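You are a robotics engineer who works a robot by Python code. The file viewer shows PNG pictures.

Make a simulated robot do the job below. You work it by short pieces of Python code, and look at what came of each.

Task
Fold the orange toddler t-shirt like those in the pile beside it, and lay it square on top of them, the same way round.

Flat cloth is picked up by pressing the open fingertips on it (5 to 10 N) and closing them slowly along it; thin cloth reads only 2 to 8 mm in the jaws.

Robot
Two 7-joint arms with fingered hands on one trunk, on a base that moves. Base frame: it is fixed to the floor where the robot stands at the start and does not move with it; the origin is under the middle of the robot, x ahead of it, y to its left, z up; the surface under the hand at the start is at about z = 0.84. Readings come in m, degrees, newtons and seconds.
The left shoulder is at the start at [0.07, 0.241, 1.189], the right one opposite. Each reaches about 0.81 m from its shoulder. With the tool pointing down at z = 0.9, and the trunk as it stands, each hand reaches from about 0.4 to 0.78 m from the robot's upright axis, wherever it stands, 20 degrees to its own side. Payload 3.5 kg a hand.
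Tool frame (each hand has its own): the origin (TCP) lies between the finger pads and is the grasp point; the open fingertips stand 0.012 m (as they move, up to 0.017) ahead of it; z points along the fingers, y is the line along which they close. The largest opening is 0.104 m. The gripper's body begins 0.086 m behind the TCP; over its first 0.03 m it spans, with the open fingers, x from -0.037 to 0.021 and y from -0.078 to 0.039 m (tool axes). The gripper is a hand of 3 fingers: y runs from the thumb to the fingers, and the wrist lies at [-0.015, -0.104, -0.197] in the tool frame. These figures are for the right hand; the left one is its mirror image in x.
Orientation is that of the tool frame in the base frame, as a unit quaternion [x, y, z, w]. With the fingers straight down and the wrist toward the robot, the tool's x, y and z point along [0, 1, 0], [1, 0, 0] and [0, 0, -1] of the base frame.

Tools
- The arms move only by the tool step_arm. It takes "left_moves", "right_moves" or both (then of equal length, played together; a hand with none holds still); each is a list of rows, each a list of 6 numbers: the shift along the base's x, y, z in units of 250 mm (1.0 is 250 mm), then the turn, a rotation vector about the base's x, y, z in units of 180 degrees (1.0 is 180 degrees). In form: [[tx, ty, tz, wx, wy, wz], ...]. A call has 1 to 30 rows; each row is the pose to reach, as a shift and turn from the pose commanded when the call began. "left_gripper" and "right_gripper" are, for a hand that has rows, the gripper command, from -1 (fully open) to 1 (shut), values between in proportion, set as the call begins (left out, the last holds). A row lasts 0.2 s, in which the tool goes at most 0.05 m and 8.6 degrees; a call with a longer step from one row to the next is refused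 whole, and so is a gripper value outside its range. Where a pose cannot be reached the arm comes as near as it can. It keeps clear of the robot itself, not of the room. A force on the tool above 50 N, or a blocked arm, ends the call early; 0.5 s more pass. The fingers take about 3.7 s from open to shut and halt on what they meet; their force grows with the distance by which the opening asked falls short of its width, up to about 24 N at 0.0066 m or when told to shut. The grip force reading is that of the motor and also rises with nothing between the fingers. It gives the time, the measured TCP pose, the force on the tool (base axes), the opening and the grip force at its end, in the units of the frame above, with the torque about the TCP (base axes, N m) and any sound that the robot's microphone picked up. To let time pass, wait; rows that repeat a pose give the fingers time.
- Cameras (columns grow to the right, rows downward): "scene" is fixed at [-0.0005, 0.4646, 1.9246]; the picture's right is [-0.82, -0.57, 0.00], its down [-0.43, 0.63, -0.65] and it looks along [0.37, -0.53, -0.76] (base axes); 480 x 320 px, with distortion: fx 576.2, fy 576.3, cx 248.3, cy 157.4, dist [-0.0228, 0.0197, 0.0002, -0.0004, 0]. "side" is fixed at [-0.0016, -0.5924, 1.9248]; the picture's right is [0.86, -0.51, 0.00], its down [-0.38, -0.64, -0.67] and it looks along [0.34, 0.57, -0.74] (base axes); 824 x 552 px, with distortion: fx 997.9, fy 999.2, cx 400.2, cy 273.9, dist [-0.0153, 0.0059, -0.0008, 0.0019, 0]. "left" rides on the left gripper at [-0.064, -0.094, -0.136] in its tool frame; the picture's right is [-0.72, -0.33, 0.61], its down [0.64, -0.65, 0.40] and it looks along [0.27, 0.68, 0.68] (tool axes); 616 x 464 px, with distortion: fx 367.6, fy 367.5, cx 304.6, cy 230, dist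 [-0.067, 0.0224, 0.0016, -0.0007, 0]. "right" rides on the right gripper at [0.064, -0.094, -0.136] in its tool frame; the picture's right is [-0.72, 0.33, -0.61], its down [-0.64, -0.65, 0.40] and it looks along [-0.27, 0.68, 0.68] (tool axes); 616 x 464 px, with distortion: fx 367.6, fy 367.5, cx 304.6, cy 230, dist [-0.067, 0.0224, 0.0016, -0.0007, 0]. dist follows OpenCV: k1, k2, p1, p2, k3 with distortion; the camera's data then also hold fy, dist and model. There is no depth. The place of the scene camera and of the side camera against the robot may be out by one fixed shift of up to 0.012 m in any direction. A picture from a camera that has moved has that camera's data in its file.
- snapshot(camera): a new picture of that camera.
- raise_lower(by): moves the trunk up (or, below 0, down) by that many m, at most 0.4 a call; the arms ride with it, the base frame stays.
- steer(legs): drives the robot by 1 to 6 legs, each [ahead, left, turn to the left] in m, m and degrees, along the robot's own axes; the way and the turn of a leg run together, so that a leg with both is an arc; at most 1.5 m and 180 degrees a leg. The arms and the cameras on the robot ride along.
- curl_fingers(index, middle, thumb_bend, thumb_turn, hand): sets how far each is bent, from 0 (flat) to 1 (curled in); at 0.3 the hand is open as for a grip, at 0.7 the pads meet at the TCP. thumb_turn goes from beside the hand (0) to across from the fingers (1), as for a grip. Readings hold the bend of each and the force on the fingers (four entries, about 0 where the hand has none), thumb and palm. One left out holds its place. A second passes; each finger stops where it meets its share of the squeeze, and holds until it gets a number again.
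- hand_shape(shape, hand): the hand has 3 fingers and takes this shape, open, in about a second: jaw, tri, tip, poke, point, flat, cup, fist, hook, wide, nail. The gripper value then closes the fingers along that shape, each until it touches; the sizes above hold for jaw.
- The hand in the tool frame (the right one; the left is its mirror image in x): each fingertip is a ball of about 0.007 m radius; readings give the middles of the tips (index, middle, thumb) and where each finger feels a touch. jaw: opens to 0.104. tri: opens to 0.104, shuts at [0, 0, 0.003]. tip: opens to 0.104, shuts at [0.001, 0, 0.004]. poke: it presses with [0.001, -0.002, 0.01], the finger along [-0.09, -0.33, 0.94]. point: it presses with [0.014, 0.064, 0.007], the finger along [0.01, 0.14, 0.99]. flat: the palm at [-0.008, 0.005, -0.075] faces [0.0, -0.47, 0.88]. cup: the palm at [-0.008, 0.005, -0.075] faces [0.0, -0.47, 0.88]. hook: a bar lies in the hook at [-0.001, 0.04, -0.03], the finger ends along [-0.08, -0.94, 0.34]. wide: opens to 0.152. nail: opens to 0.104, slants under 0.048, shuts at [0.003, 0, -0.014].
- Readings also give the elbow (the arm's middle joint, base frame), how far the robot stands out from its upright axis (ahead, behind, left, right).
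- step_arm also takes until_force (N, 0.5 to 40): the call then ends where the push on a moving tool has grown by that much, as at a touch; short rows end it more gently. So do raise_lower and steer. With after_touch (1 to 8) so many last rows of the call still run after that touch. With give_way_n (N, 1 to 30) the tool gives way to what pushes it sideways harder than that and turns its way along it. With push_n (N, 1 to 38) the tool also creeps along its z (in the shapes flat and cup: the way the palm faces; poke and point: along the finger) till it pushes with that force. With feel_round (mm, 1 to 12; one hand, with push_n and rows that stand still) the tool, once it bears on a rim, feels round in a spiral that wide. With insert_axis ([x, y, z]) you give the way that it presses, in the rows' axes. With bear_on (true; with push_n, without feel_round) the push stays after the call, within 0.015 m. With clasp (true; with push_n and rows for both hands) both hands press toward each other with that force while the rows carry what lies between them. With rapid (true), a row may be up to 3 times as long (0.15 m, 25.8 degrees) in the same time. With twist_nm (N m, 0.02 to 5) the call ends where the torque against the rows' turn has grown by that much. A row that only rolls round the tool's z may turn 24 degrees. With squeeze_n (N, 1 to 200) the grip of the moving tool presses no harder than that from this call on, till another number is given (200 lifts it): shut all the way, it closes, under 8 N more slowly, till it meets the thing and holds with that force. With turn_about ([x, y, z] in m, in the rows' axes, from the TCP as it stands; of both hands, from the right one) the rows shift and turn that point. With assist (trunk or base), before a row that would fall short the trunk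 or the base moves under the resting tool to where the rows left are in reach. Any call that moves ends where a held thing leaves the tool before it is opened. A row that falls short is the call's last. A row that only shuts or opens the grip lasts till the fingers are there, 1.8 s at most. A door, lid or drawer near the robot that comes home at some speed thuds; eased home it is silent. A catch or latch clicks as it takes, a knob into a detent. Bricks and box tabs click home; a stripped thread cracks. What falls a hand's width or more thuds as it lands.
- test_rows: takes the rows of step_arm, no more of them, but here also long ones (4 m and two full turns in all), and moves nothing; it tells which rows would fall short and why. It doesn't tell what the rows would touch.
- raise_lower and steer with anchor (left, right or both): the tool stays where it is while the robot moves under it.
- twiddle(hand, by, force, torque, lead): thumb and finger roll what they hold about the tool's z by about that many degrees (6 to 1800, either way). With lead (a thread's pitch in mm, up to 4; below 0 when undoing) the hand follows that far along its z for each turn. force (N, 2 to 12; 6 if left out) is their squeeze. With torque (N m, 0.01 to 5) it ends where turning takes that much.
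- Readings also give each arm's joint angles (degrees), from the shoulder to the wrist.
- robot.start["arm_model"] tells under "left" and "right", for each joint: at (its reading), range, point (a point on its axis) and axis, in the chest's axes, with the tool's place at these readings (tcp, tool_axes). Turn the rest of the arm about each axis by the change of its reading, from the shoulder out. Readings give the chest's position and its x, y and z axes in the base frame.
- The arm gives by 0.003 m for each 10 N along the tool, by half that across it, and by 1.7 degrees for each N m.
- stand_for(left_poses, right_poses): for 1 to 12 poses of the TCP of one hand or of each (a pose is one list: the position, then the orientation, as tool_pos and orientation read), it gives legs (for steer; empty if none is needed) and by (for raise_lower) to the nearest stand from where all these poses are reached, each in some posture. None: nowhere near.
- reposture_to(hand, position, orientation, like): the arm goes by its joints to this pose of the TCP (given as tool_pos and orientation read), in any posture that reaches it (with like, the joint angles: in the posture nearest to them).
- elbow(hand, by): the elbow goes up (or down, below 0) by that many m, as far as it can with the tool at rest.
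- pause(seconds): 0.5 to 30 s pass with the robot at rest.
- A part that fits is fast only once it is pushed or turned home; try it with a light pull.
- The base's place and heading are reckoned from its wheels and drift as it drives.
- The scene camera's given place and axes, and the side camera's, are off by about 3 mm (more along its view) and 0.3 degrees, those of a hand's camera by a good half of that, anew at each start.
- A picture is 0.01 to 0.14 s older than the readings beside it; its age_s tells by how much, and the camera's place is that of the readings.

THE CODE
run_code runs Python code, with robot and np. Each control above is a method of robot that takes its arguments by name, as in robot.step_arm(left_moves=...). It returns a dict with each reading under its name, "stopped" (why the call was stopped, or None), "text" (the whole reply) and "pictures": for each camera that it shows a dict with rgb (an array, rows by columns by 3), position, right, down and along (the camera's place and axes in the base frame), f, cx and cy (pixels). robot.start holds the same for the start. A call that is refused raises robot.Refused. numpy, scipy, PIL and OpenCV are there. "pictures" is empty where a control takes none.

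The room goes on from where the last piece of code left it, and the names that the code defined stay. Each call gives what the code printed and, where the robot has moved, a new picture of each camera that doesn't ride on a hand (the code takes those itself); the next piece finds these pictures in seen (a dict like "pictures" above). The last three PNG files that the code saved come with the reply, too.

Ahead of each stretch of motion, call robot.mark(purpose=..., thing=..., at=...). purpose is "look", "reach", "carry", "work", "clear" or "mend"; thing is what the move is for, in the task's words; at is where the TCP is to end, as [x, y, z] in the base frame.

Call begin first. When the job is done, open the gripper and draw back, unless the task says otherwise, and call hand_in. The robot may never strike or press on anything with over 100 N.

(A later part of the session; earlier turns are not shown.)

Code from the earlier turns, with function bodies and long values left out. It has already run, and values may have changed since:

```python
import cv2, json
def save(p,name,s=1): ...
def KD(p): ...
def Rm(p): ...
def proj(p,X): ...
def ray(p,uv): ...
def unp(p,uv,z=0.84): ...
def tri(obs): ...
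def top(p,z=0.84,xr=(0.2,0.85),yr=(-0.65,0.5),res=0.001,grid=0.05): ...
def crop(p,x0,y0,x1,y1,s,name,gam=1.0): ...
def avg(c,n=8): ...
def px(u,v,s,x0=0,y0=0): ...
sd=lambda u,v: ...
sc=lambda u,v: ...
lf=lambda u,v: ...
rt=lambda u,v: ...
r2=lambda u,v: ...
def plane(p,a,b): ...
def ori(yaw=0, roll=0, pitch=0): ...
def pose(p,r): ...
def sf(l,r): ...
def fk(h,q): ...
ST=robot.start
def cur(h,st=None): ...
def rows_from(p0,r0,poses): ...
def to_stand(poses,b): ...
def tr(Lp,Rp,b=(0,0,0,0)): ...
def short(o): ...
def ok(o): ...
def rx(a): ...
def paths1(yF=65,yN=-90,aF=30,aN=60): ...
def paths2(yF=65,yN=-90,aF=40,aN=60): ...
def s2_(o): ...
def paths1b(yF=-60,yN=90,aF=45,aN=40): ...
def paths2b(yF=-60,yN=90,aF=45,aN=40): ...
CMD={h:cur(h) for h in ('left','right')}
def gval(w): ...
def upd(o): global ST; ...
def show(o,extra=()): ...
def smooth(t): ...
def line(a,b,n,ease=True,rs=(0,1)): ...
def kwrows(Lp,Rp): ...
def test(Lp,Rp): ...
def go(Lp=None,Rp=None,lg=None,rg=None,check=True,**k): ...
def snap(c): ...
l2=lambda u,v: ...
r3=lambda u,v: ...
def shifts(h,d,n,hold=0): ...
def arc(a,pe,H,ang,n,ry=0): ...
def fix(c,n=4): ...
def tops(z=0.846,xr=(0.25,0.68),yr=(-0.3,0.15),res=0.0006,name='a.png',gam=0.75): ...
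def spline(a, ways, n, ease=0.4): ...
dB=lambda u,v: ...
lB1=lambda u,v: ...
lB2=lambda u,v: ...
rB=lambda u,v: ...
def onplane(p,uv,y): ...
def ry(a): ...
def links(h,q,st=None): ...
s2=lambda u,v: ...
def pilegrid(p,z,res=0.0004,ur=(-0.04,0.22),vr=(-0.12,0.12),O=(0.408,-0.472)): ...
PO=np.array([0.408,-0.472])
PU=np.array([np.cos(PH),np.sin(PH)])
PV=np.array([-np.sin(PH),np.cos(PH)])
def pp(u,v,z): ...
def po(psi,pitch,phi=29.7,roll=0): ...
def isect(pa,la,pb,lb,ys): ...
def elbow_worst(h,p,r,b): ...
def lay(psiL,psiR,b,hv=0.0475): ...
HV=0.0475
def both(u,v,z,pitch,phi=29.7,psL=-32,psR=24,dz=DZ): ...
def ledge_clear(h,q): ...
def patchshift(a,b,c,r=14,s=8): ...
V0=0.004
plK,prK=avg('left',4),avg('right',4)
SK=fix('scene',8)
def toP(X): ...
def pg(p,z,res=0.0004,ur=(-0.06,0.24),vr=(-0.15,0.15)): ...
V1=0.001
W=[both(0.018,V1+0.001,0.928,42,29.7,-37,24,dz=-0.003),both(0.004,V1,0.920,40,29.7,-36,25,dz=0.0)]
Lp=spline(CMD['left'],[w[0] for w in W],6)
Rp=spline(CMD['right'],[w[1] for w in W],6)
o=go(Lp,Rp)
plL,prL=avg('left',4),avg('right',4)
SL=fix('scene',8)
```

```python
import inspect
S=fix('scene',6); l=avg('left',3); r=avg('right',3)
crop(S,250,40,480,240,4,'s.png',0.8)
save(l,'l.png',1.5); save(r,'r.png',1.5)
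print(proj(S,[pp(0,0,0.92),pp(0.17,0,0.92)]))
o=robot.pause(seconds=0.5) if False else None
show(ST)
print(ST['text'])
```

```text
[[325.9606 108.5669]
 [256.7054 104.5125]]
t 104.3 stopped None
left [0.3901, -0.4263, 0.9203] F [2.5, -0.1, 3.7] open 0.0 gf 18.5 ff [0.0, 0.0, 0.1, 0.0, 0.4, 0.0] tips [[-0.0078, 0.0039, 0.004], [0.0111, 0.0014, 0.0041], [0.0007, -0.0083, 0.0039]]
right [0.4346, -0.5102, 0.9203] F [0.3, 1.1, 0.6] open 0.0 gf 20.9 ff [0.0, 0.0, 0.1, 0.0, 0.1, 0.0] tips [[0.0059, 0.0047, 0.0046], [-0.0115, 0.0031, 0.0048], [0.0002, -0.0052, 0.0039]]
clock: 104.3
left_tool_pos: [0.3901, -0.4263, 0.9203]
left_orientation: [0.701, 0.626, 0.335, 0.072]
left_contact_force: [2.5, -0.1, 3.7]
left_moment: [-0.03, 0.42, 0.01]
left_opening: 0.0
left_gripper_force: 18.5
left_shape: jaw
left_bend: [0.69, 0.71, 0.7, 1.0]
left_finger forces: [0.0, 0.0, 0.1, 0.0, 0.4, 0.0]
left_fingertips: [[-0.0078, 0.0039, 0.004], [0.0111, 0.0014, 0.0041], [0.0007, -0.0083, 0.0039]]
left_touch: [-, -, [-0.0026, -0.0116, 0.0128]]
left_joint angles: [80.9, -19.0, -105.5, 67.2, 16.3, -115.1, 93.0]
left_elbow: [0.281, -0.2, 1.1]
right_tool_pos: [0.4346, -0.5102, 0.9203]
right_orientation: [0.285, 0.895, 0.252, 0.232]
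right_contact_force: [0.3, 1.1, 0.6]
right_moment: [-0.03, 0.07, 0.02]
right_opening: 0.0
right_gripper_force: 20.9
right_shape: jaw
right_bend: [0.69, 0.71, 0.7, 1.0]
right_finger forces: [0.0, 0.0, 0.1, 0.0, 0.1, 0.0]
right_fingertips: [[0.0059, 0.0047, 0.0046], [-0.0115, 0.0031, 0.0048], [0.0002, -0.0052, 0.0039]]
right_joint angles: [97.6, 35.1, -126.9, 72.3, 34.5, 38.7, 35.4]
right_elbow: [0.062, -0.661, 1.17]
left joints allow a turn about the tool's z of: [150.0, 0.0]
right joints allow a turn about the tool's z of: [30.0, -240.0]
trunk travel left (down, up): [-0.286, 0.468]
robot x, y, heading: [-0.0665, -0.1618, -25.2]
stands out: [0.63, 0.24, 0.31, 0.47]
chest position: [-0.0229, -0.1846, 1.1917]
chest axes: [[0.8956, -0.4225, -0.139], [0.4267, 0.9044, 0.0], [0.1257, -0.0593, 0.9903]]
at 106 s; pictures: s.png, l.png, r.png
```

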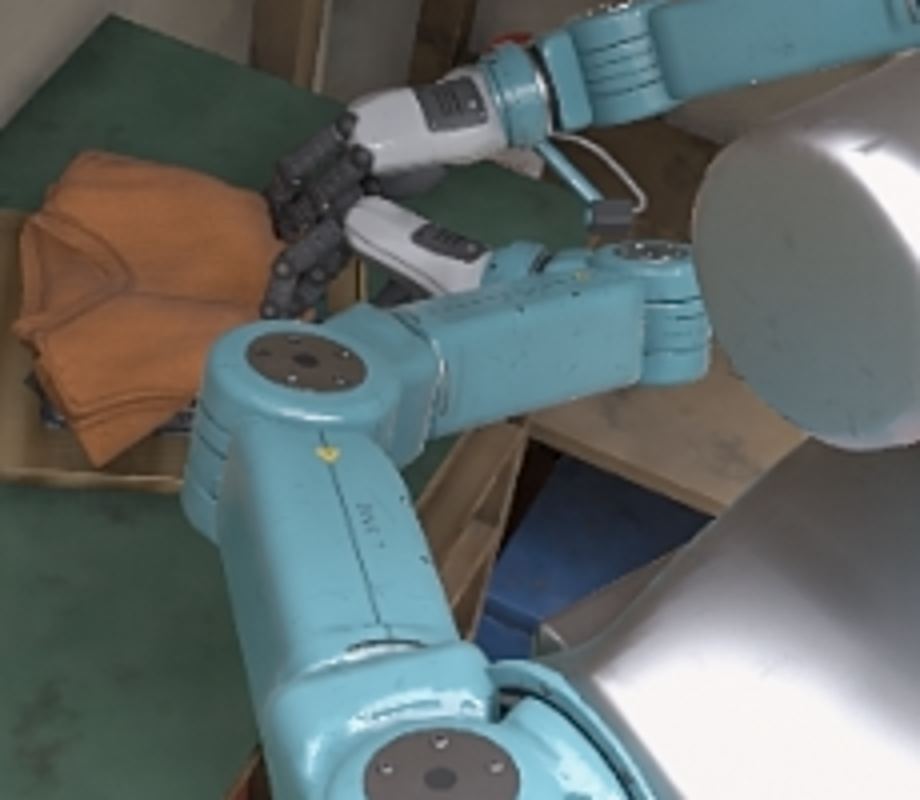

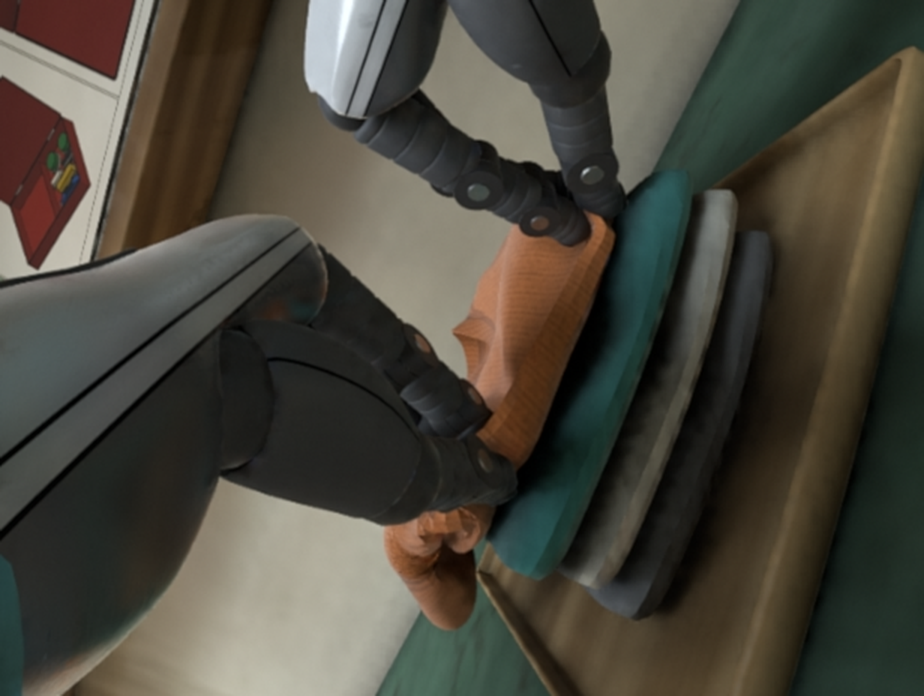

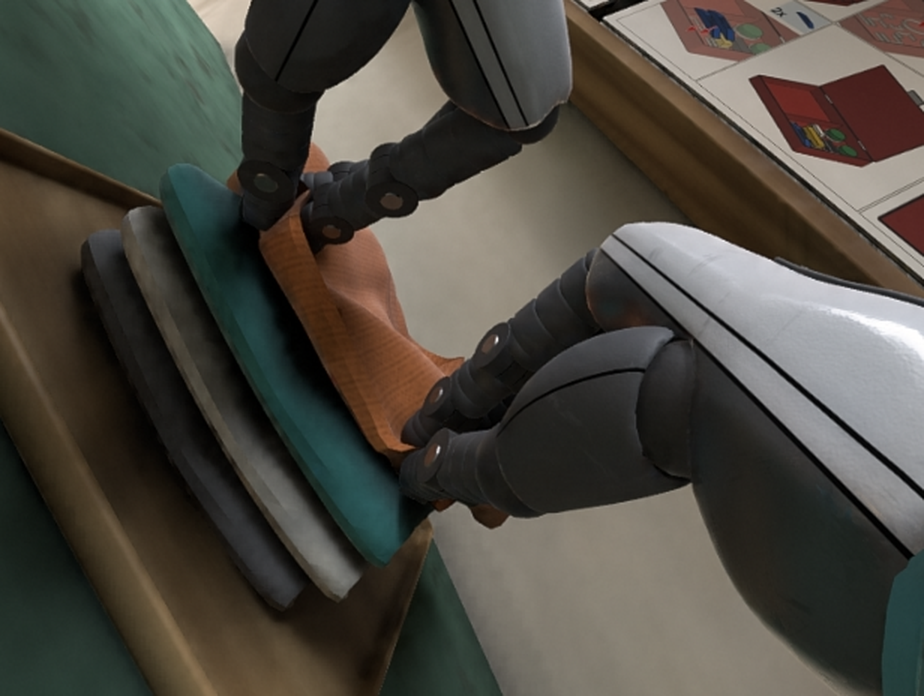

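```python
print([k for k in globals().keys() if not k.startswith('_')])
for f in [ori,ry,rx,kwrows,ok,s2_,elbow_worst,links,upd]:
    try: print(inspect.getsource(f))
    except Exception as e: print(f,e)
print(toP(CMD['left'][0]),toP(CMD['right'][0]))
```

```text
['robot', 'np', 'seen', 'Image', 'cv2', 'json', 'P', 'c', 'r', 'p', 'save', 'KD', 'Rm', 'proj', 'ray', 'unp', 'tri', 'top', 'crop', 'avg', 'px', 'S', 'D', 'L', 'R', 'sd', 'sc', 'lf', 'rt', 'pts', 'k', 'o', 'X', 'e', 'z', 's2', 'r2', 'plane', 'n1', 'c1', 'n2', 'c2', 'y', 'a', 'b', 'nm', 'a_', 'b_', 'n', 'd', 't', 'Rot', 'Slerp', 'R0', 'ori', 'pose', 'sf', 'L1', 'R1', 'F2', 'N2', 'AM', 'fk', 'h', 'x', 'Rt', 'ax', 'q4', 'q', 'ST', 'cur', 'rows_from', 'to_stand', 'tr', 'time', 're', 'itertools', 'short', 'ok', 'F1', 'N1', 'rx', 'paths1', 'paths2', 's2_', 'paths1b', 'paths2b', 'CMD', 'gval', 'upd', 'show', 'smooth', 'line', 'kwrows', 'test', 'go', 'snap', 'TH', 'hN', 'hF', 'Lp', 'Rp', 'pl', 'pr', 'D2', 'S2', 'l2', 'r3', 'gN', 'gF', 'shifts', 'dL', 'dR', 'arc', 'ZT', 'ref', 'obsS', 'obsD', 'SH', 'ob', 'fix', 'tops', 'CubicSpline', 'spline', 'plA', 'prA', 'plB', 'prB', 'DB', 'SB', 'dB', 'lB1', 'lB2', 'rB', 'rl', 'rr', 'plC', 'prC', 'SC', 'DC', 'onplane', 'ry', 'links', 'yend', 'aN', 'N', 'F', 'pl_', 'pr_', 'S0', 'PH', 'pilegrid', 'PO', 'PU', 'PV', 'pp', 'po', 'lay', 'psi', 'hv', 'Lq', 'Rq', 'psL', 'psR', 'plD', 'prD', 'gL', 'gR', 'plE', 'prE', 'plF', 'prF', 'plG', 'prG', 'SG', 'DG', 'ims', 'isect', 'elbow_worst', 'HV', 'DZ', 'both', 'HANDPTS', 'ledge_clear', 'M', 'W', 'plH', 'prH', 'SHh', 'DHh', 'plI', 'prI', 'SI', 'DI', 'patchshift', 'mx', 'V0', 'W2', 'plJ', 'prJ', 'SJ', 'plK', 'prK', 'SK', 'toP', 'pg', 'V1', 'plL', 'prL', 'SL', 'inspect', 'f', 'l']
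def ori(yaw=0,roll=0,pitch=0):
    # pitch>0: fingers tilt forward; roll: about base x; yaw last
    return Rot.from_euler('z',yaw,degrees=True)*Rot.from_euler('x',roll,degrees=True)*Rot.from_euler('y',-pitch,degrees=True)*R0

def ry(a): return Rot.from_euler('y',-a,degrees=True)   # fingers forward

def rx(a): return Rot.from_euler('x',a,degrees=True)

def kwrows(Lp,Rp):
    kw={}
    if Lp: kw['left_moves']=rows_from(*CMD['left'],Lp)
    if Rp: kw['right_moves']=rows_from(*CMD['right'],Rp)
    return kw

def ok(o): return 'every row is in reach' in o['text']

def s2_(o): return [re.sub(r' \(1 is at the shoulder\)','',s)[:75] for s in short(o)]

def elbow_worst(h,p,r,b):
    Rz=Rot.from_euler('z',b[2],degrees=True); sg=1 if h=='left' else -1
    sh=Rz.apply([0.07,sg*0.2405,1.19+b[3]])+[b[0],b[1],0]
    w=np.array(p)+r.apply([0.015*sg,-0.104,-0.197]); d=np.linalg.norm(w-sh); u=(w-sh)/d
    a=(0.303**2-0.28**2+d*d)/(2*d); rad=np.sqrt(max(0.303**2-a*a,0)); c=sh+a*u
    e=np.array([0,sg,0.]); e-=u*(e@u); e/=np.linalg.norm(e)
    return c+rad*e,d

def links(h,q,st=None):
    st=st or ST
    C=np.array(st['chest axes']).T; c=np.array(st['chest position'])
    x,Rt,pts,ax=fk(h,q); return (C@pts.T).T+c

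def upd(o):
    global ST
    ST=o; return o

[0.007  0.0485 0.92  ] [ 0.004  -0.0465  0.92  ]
at 106 s; pictures: none, as the robot has not moved
```

```python
aL,aR=CMD['left'],CMD['right']
U3=np.r_[PU,0]; V3=np.r_[PV,0]; Z3=np.array([0,0,1.])
def rel(a,sg):
    y=a[1].apply([0,1,0])
    p1=a[0]+y*0.006+Z3*0.002
    return [(a[0]+(p1-a[0])*i/3,a[1]) for i in (1,2,3)]
L1=rel(aL,1); R1=rel(aR,-1)
hL=(pp(0.03,0.085,1.03),po(-20,12)); hR=(pp(0.02,-0.075,1.03),po(15,15))
L2=spline(L1[-1],[(L1[-1][0]-U3*0.03+Z3*0.008,aL[1]),(pp(-0.025,0.065,0.98),po(-30,28)),hL],10)
R2=spline(R1[-1],[(R1[-1][0]-U3*0.03+Z3*0.008,aR[1]),(pp(-0.03,-0.06,0.98),po(21,30)),hR],10)
o=test(L1+L2,R1+R2); print(ok(o),s2_(o))
for q in L2: print(toP(q[0]))
print(ledge_clear('left',hL),ledge_clear('right',hR))
print([np.round(elbow_worst('right',q[0],q[1],(-0.066,-0.162,-25.1,0))[0],3) for q in R2])
```

```text
False ['l:row 6 (row 6: joint 2, 6 at its end; short by 0.009 m and 1.0 degrees; an', 'r:ok']
[-0.0016  0.0442  0.9266]
[-0.0153  0.0443  0.9306]
[-0.0255  0.0478  0.9409]
[-0.029   0.0551  0.958 ]
[-0.0259  0.0638  0.9774]
[-0.0175  0.0711  0.994 ]
[-0.0056  0.0764  1.0069]
[0.0075 0.0802 1.0167]
[0.0199 0.0829 1.0243]
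[0.03  0.085 1.03 ]
0.15482850028076608 0.0919363493430436
[array([ 0.03 , -0.675,  1.132]), array([ 0.019, -0.681,  1.136]), array([ 0.009, -0.687,  1.145]), array([ 0.005, -0.69 ,  1.154]), array([ 0.008, -0.69 ,  1.163]), array([ 0.017, -0.686,  1.17 ]), array([ 0.032, -0.68 ,  1.177]), array([ 0.049, -0.671,  1.182]), array([ 0.065, -0.661,  1.188]), array([ 0.078, -0.651,  1.192])]
at 106 s; pictures: scene, side
```

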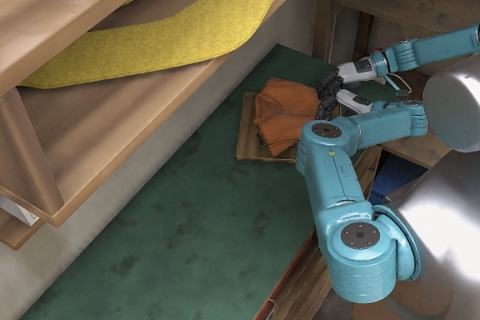

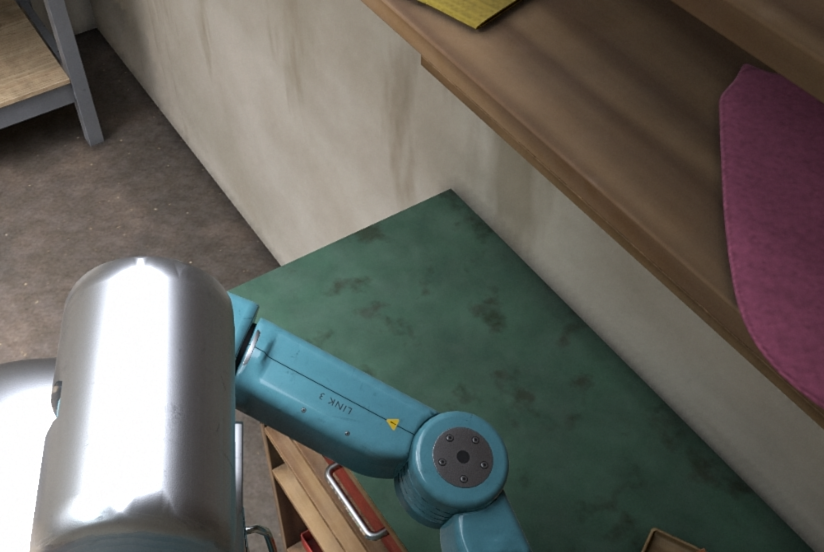

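```python
for ps1,ps2,ps3,dv in [(-42,-45,-45,0.01),(-45,-50,-45,0.015),(-40,-40,-35,0.01),(-42,-45,-30,0.01)]:
    hL=(pp(0.04,0.09,1.03),po(ps3,10))
    L2=spline(L1[-1],[(L1[-1][0]-U3*0.028+Z3*0.008+V3*dv,po(ps1,40)),(pp(-0.02,0.07,0.98),po(ps2,28)),hL],10)
    o=test(L1+L2,R1+R2); print(ps1,ps2,ps3,ok(o),s2_(o))
```

```text
-42 -45 -45 True ['l:ok', 'r:ok']
-45 -50 -45 True ['l:ok', 'r:ok']
-40 -40 -35 True ['l:ok', 'r:ok']
-42 -45 -30 True ['l:ok', 'r:ok']
at 106 s; pictures: scene, side
```

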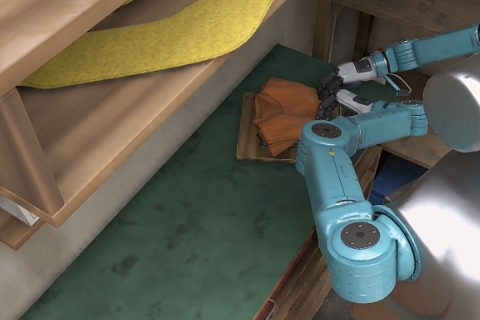

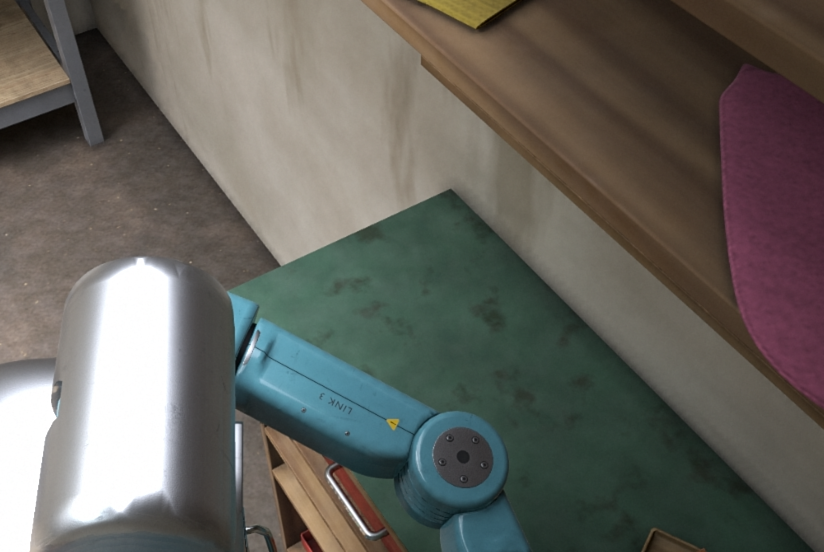

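```python
hL=(pp(0.04,0.09,1.03),po(-35,10))
L2=spline(L1[-1],[(L1[-1][0]-U3*0.028+Z3*0.008+V3*0.006,po(-40,40)),(pp(-0.02,0.07,0.98),po(-40,28)),hL],10)
robot.mark(purpose='clear',thing='orange t-shirt',at=[float(x) for x in L2[3][0]])
o=go(L1+[L1[-1]]+L2[:4],R1+[R1[-1]]+R2[:4],lg=gval(0.022),rg=gval(0.022)); show(o)
plM=avg('left',3); prM=avg('right',3); SM=fix('scene',6)
save(plM,'l.png',1.5); save(prM,'r.png',1.5); crop(SM,220,50,380,190,6,'s.png',0.8)
```

```text
t 107.9 stopped None
left [0.356, -0.4303, 0.9604] F [1.1, 0.0, 1.5] open 0.022 gf 0.0 ff [0.0, 0.0, 0.1, 0.0, 0.0, 0.0] tips [[-0.0056, 0.0175, 0.0042], [0.0111, 0.0176, 0.0025], [0.0003, -0.0198, 0.0031]]
right [0.4052, -0.533, 0.9567] F [0.5, 0.8, 0.1] open 0.0227 gf 0.1 ff [0.1, 0.0, 0.1, 0.1, 0.0, 0.0] tips [[0.0059, 0.0182, 0.0039], [-0.0109, 0.0185, 0.0039], [0.0001, -0.0196, 0.0036]]
at 108 s; pictures: scene, side, l.png, r.png, s.png
```

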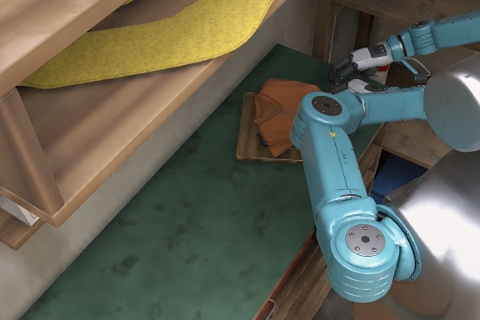

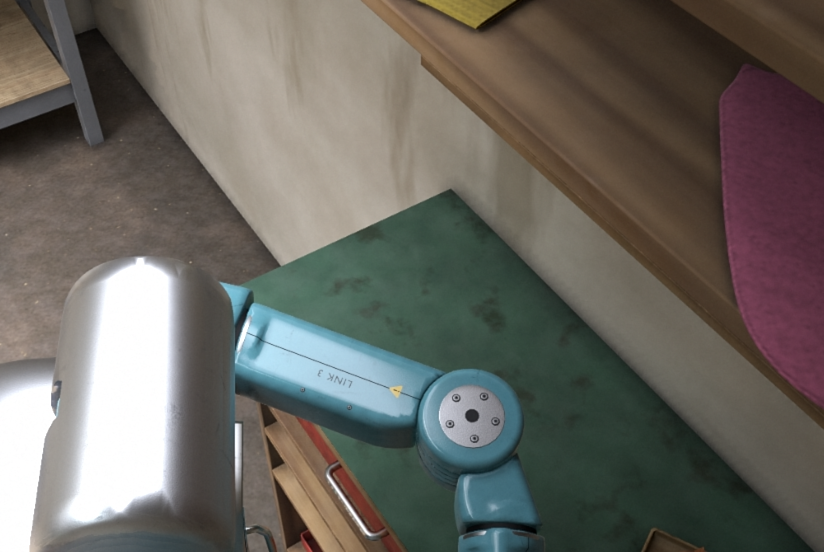

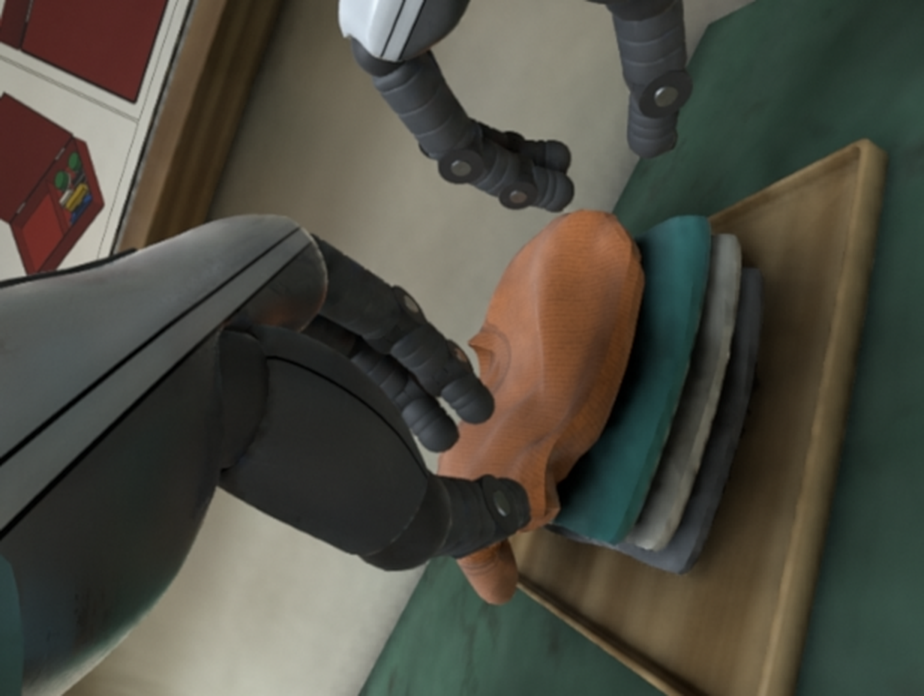

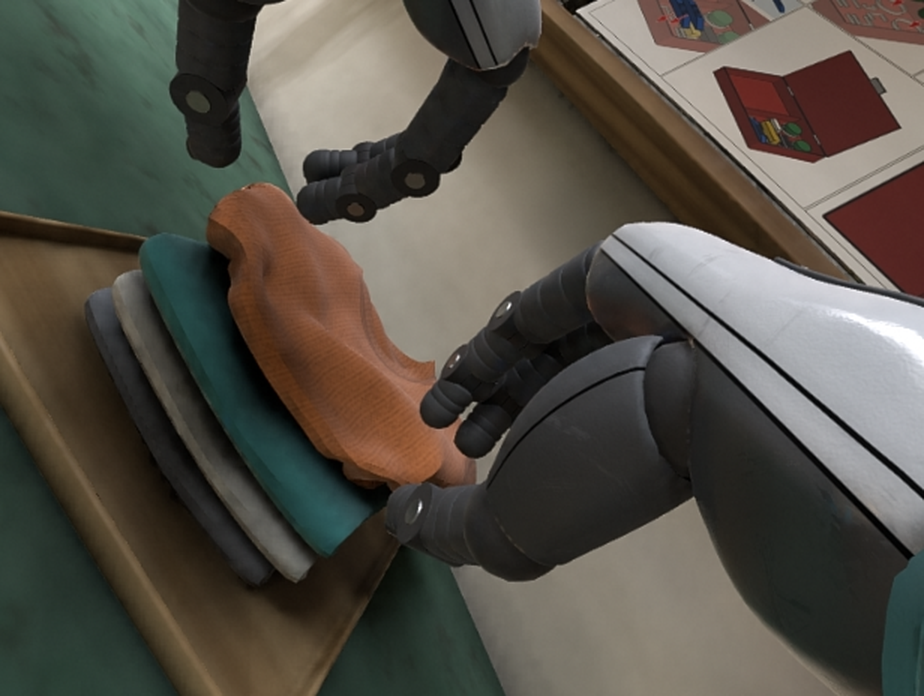

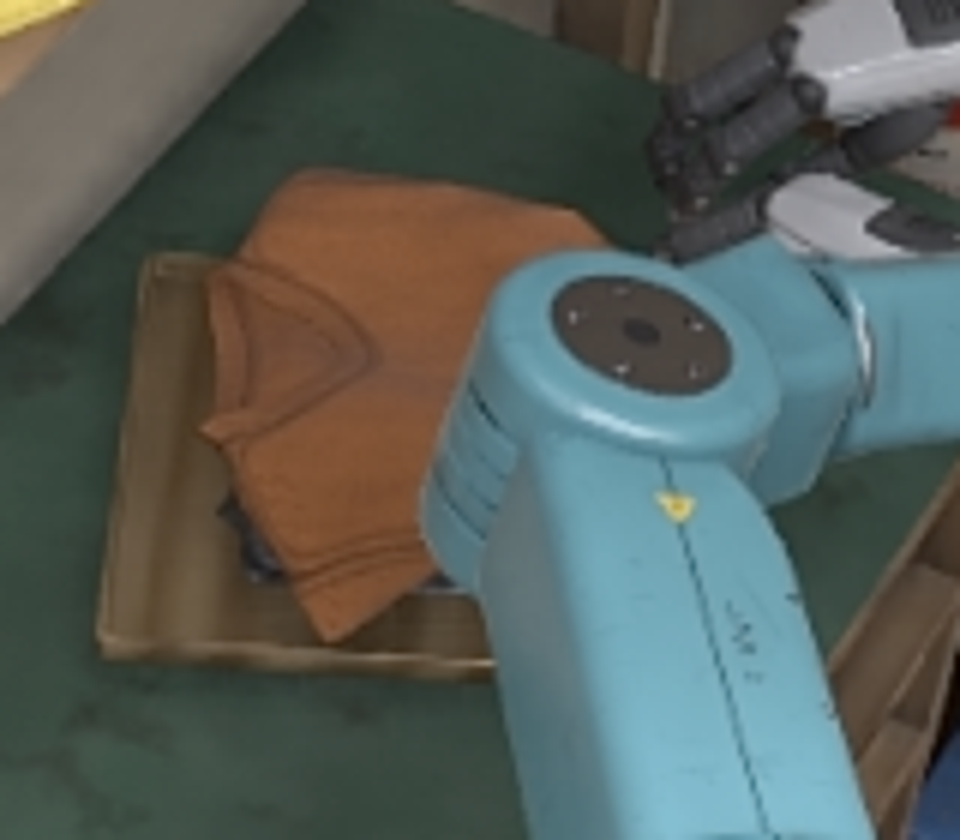

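```python
robot.mark(purpose='reach',thing='shoulders of the orange t-shirt',at=[float(x) for x in hL[0]])
o=go(L2[4:],R2[4:],lg=gval(0.04),rg=gval(0.04)); show(o)
plN=avg('left',4); prN=avg('right',4); SN=fix('scene',6)
save(plN,'l.png',1.5); save(prN,'r.png',1.5)
save(np.hstack([pg(plN,0.925,0.0005),pg(prN,0.925,0.0005),pg(SM,0.925,0.0005)]),'s.png')
print(ST['right_elbow'],ST['left_elbow'])
```

```text
t 109.6 stopped None
left [0.3979, -0.374, 1.0298] F [0.0, -0.5, -0.2] open 0.0405 gf 0.1 ff [0.0, 0.0, 0.0, 0.0, 0.0, 0.1] tips [[-0.005, 0.0272, 0.0048], [0.0111, 0.0272, 0.003], [0.0001, -0.0274, 0.0033]]
right [0.4628, -0.5271, 1.0303] F [-0.4, 0.3, 0.1] open 0.0395 gf 0.2 ff [0.1, 0.0, 0.0, 0.1, 0.1, 0.0] tips [[0.0056, 0.0262, 0.0039], [-0.0114, 0.0277, 0.0036], [0.0005, -0.0279, 0.0031]]
[0.091, -0.62, 1.281] [0.369, -0.105, 1.225]
at 110 s; pictures: scene, side, l.png, r.png, s.png
```

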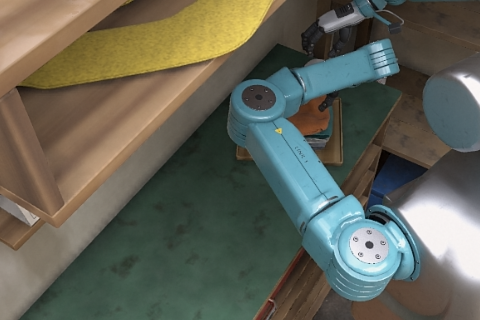

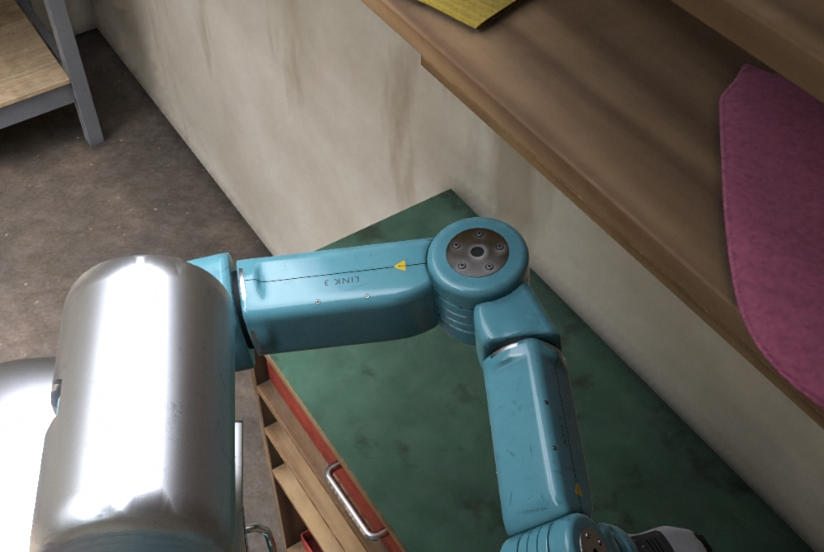

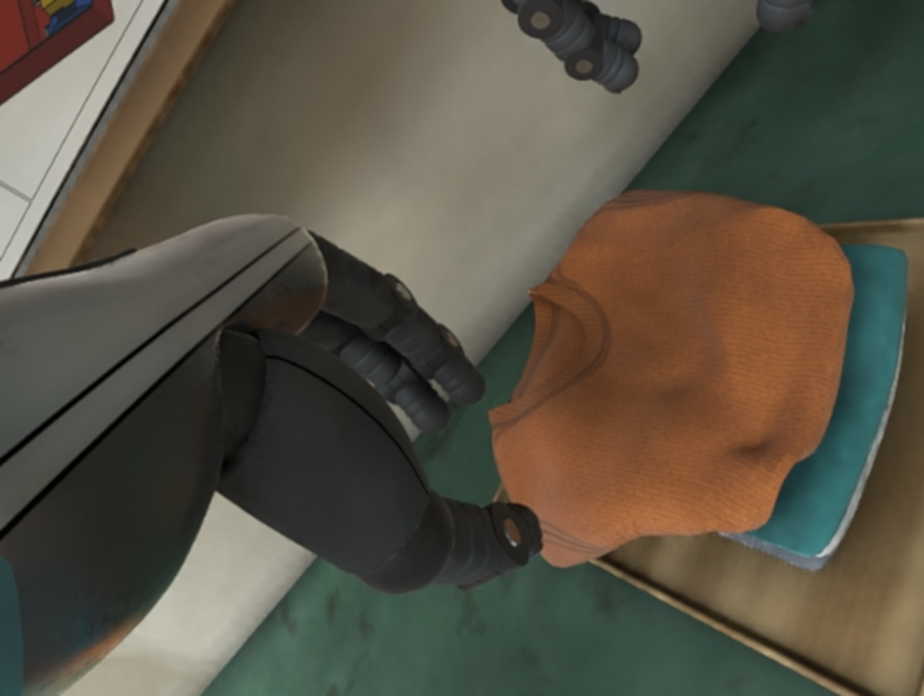

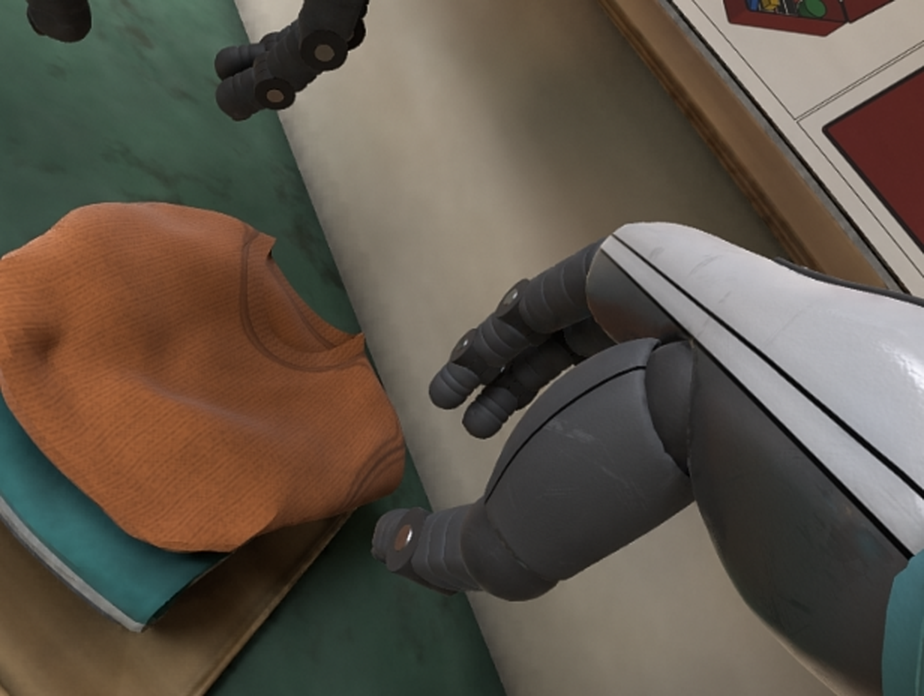

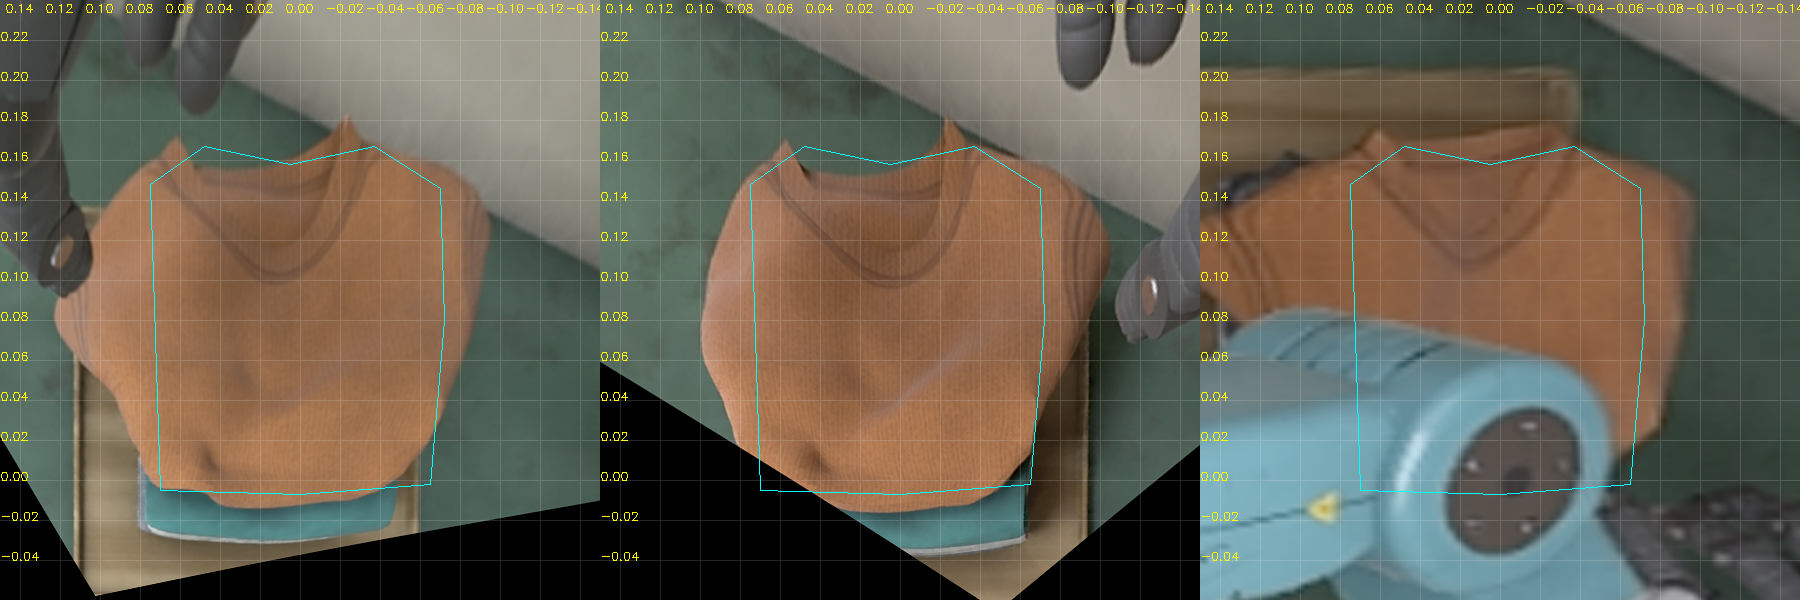

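```python
print('cams',toP(plN['position']),toP(prN['position']),toP(plM['position']),toP(prM['position']),toP(SM['position']))
def T(obs):
    X,e=tri(obs); return toP(X),np.round(e,4)
h=lambda u,v: px(u,v,1.5)
s=lambda u,v: px(u,v,6,220,50)
print('collar L',T([(plN,h(489,410)),(prN,h(275,240)),(SM,s(201,430))]))
print('collar R',T([(plN,h(529,291)),(prN,h(363,334)),(SM,s(207,275))]))
print('collar L hands',T([(plN,h(489,410)),(prN,h(275,240))]))
print('collar R hands',T([(plN,h(529,291)),(prN,h(363,334))]))
crop(plN,300,100,616,400,4,'l.png',0.8); crop(prN,0,110,300,440,4,'r.png',0.8)
def rect(p,z,res=0.0005,ur=(-0.04,0.20),vr=(-0.13,0.15)):
    us=np.arange(ur[1],ur[0],-res); vs=np.arange(vr[1],vr[0],-res); V,U=np.meshgrid(vs,us)
    X=PO[0]+U*PU[0]+V*PV[0]; Y=PO[1]+U*PU[1]+V*PV[1]
    uv=proj(p,np.c_[X.ravel(),Y.ravel(),np.full(X.size,z)]).astype(np.float32)
    return cv2.remap(p['rgb'],uv[:,0].reshape(X.shape),uv[:,1].reshape(X.shape),cv2.INTER_CUBIC),us,vs
def sweep(ps,zs,win=7,res=0.0005,**k):
    sc=[]
    for z in zs:
        gs=[]
        for p in ps:
            im,us,vs=rect(p,z,res,**k); g=np.log(im.astype(np.float32).mean(2)+8)
            g=cv2.GaussianBlur(g,(0,0),1.0)-cv2.GaussianBlur(g,(0,0),5); gs.append(g)
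        t=0;n=0
        for i in range(len(gs)):
            for j in range(i):
                B=lambda a: cv2.GaussianBlur(a,(0,0),win)
                t=t+B(gs[i]*gs[j])/np.sqrt(B(gs[i]**2)*B(gs[j]**2)+1e-10); n+=1
        sc.append(t/n)
    sc=np.array(sc); return np.array(zs)[sc.argmax(0)],sc.max(0),us,vs
zs=np.arange(0.88,0.965,0.001)
Zm,Q,us,vs=sweep([plN,prN],zs,win=10)
np.set_printoptions(linewidth=220)
cols=[np.argmin(abs(vs-v)) for v in np.arange(0.11,-0.111,-0.02)]
print('     ',' '.join('%6.2f'%vs[c] for c in cols))
for u in np.arange(0.17,-0.02,-0.01):
    r_=np.argmin(abs(us-u)); print('%5.2f'%u,' '.join(('%6.3f'%Zm[r_,c] if Q[r_,c]>0.45 else '     .') for c in cols))
```

```text
cams [-0.0963  0.0931  1.1427] [-0.1199 -0.0376  1.1327] [-0.1933  0.074   1.0128] [-0.2021 -0.0285  1.0051] [0.1066 1.0161 1.9166]
collar L (array([0.1748, 0.0591, 0.921 ]), array([0.0015, 0.0013, 0.0005]))
collar R (array([ 0.1785, -0.0233,  0.927 ]), array([0.0013, 0.0008, 0.0008]))
collar L hands (array([0.1808, 0.0599, 0.9165]), array([0.0003, 0.0003]))
collar R hands (array([ 0.1831, -0.0238,  0.9234]), array([0.0001, 0.0001]))
        0.11   0.09   0.07   0.05   0.03   0.01  -0.01  -0.03  -0.05  -0.07  -0.09  -0.11
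 0.17      .  0.913  0.916  0.919  0.907  0.907  0.907  0.883      .  0.915  0.918      .
 0.16      .  0.911  0.917  0.919  0.913  0.908  0.908  0.915      .  0.921  0.922      .
 0.15  0.901  0.908  0.919  0.920  0.918  0.914  0.910  0.915  0.922  0.923  0.911      .
 0.14      .      .  0.921  0.923  0.922  0.922  0.910  0.914  0.922  0.923      .      .
 0.13      .      .      .  0.925  0.922  0.912  0.910  0.914  0.920  0.923      .      .
 0.12  0.910  0.953      .  0.926  0.921  0.912  0.910  0.914  0.920  0.923      .      .
 0.11      .      .  0.926  0.927  0.921  0.913  0.911  0.915  0.920  0.924  0.916      .
 0.10      .      .  0.927  0.927  0.918  0.914  0.912  0.915  0.921  0.924      .      .
 0.09      .      .  0.927  0.927  0.918  0.915  0.913  0.915      .  0.926      .      .
 0.08      .      .  0.927  0.926      .  0.915  0.914      .      .  0.927      .      .
 0.07      .      .  0.928  0.925      .  0.915  0.914      .      .      .  0.918  0.880
 0.06      .      .  0.930  0.927  0.917  0.914      .      .  0.932      .      .      .
 0.05      .  0.918  0.931  0.928  0.921  0.915      .  0.931  0.933  0.923      .      .
 0.04      .  0.920  0.930      .      .      .      .  0.931  0.932  0.925      .      .
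 0.03      .      .      .  0.923  0.916      .      .      .      .  0.926      .      .
 0.02      .      .      .  0.918  0.915      .      .      .  0.918  0.923      .      .
 0.01      .      .      .      .  0.914  0.914  0.913  0.914  0.918  0.916      .      .
-0.00      .      .      .  0.909  0.912  0.905  0.906  0.908  0.914      .      .      .
-0.01      .      .      .  0.912      .  0.908  0.906  0.908  0.897      .      .      .
at 110 s; pictures: l.png, r.png
```

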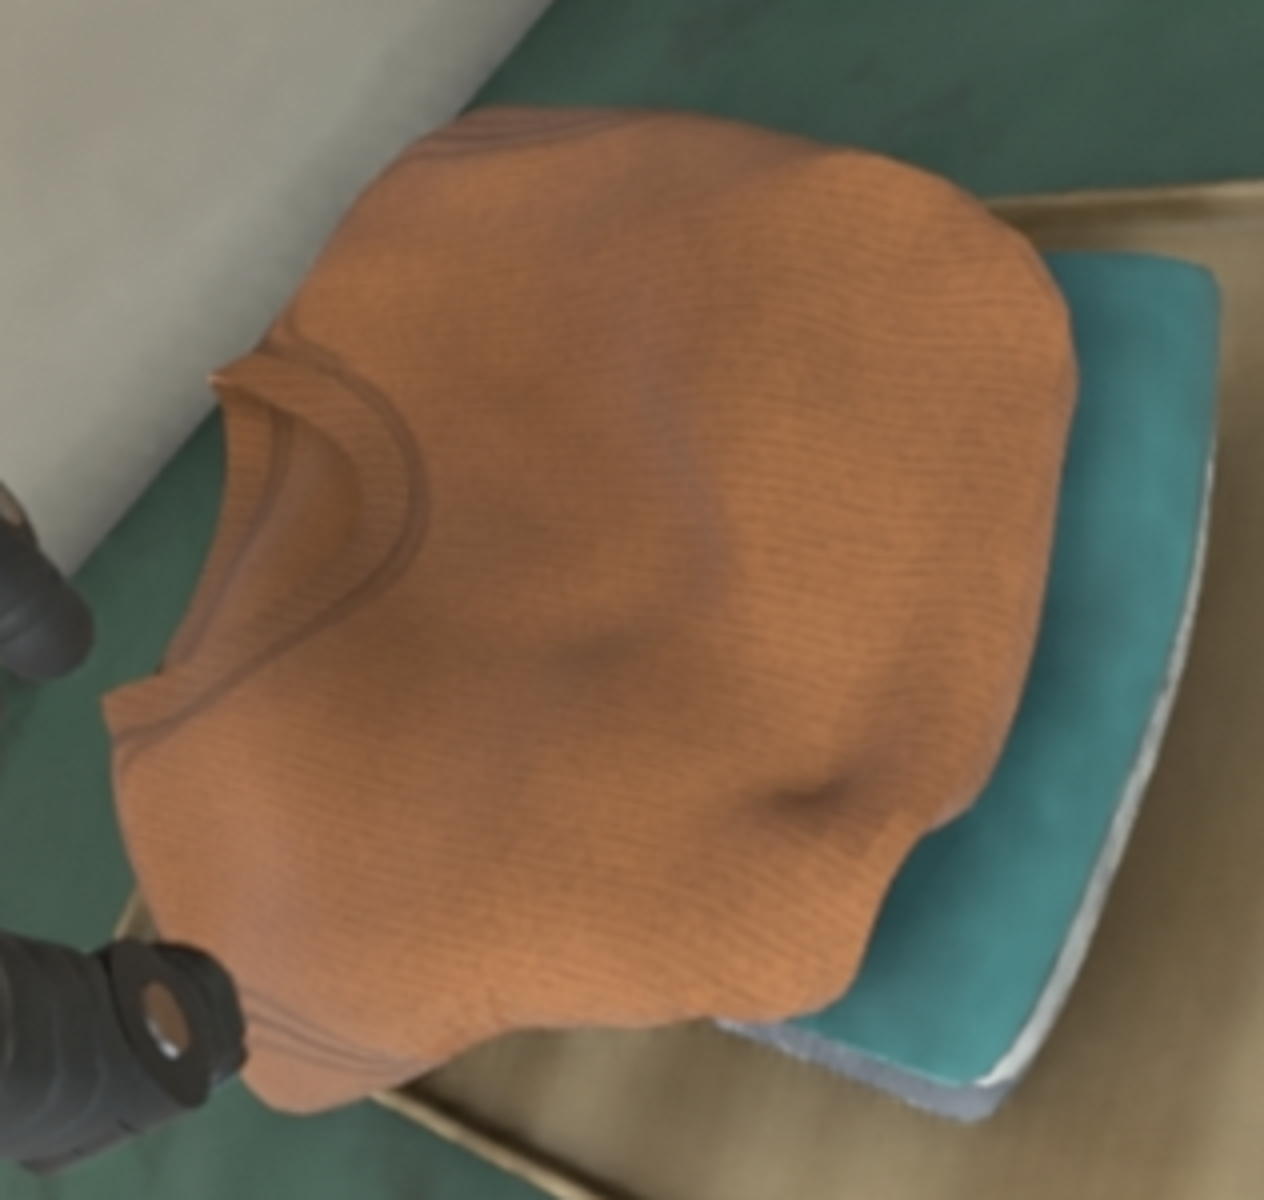

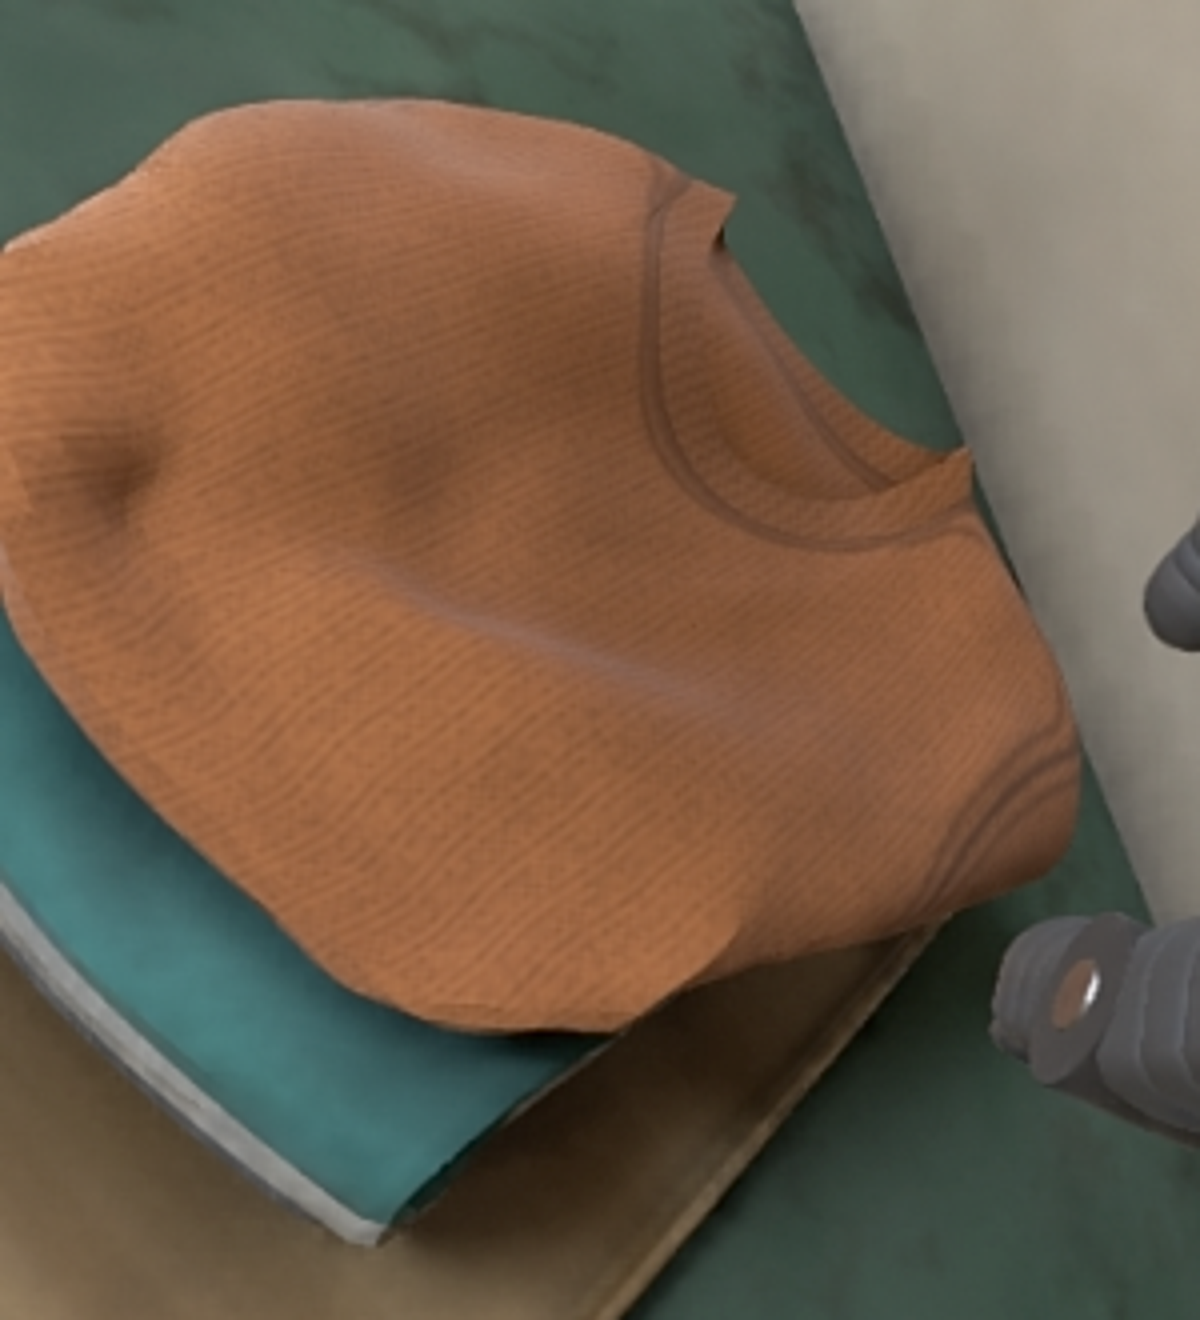

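```python
def ortho(p,Zm,us,vs):
    V,U=np.meshgrid(vs,us)
    X=PO[0]+U*PU[0]+V*PV[0]; Y=PO[1]+U*PU[1]+V*PV[1]
    uv=proj(p,np.c_[X.ravel(),Y.ravel(),Zm.ravel()]).astype(np.float32)
    return cv2.remap(p['rgb'],uv[:,0].reshape(X.shape),uv[:,1].reshape(X.shape),cv2.INTER_CUBIC)
def orange(p):
    a=p['rgb'].astype(float); return ((a[...,0]>1.25*a[...,1])&(a[...,0]>1.5*a[...,2])&(a[...,0]>50)&(a[...,0]-a[...,1]>0.9*(a[...,1]-a[...,2])*1.15))
# visual hull from several views
def hull(ps,ur=(-0.04,0.22),vr=(-0.15,0.18),zr=(0.86,0.96),res=0.002,masks=None):
    us=np.arange(ur[1],ur[0],-res); vs=np.arange(vr[1],vr[0],-res); zs=np.arange(zr[0],zr[1],res)
    U,V,Zz=np.meshgrid(us,vs,zs,indexing='ij')
    X=np.c_[(PO[0]+U*PU[0]+V*PV[0]).ravel(),(PO[1]+U*PU[1]+V*PV[1]).ravel(),Zz.ravel()]
    keep=np.ones(len(X),bool)
    for p,m in zip(ps,masks):
        uv=proj(p,X).round().astype(int); H,W=m.shape
        ins=(uv[:,0]>=0)&(uv[:,0]<W)&(uv[:,1]>=0)&(uv[:,1]<H)
        k=np.ones(len(X),bool); k[ins]=m[uv[ins,1],uv[ins,0]]; keep&=k
    return keep.reshape(U.shape),us,vs,zs
ms=[orange(p) for p in (plN,prN,SM)]
save(np.hstack([cv2.resize((m*255).astype(np.uint8),(616,464)) for m in ms]),'m.png')
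# teal near corners and others
print('teal near-left',T([(plN,px(985,1078,4,300,100)),(plM,h(628,540))]))
print('teal near-right',T([(plN,px(1218,275,4,300,100)),(prN,px(378,1225,4,0,110)),(prM,h(327,553))]))
Zs=cv2.medianBlur((Zm*1000-800).astype(np.uint8),15).astype(float)/1000+0.8
im=np.hstack([ortho(plN,Zs,us,vs),ortho(prN,Zs,us,vs)])
save(im,'s.png',1.5)
```

```text
teal near-left (array([-0.0116,  0.0719,  0.8913]), array([0.0006, 0.0006]))
teal near-right (array([-0.0131, -0.0644,  0.8936]), array([0.0014, 0.0008, 0.0011]))
at 110 s; pictures: m.png, s.png
```

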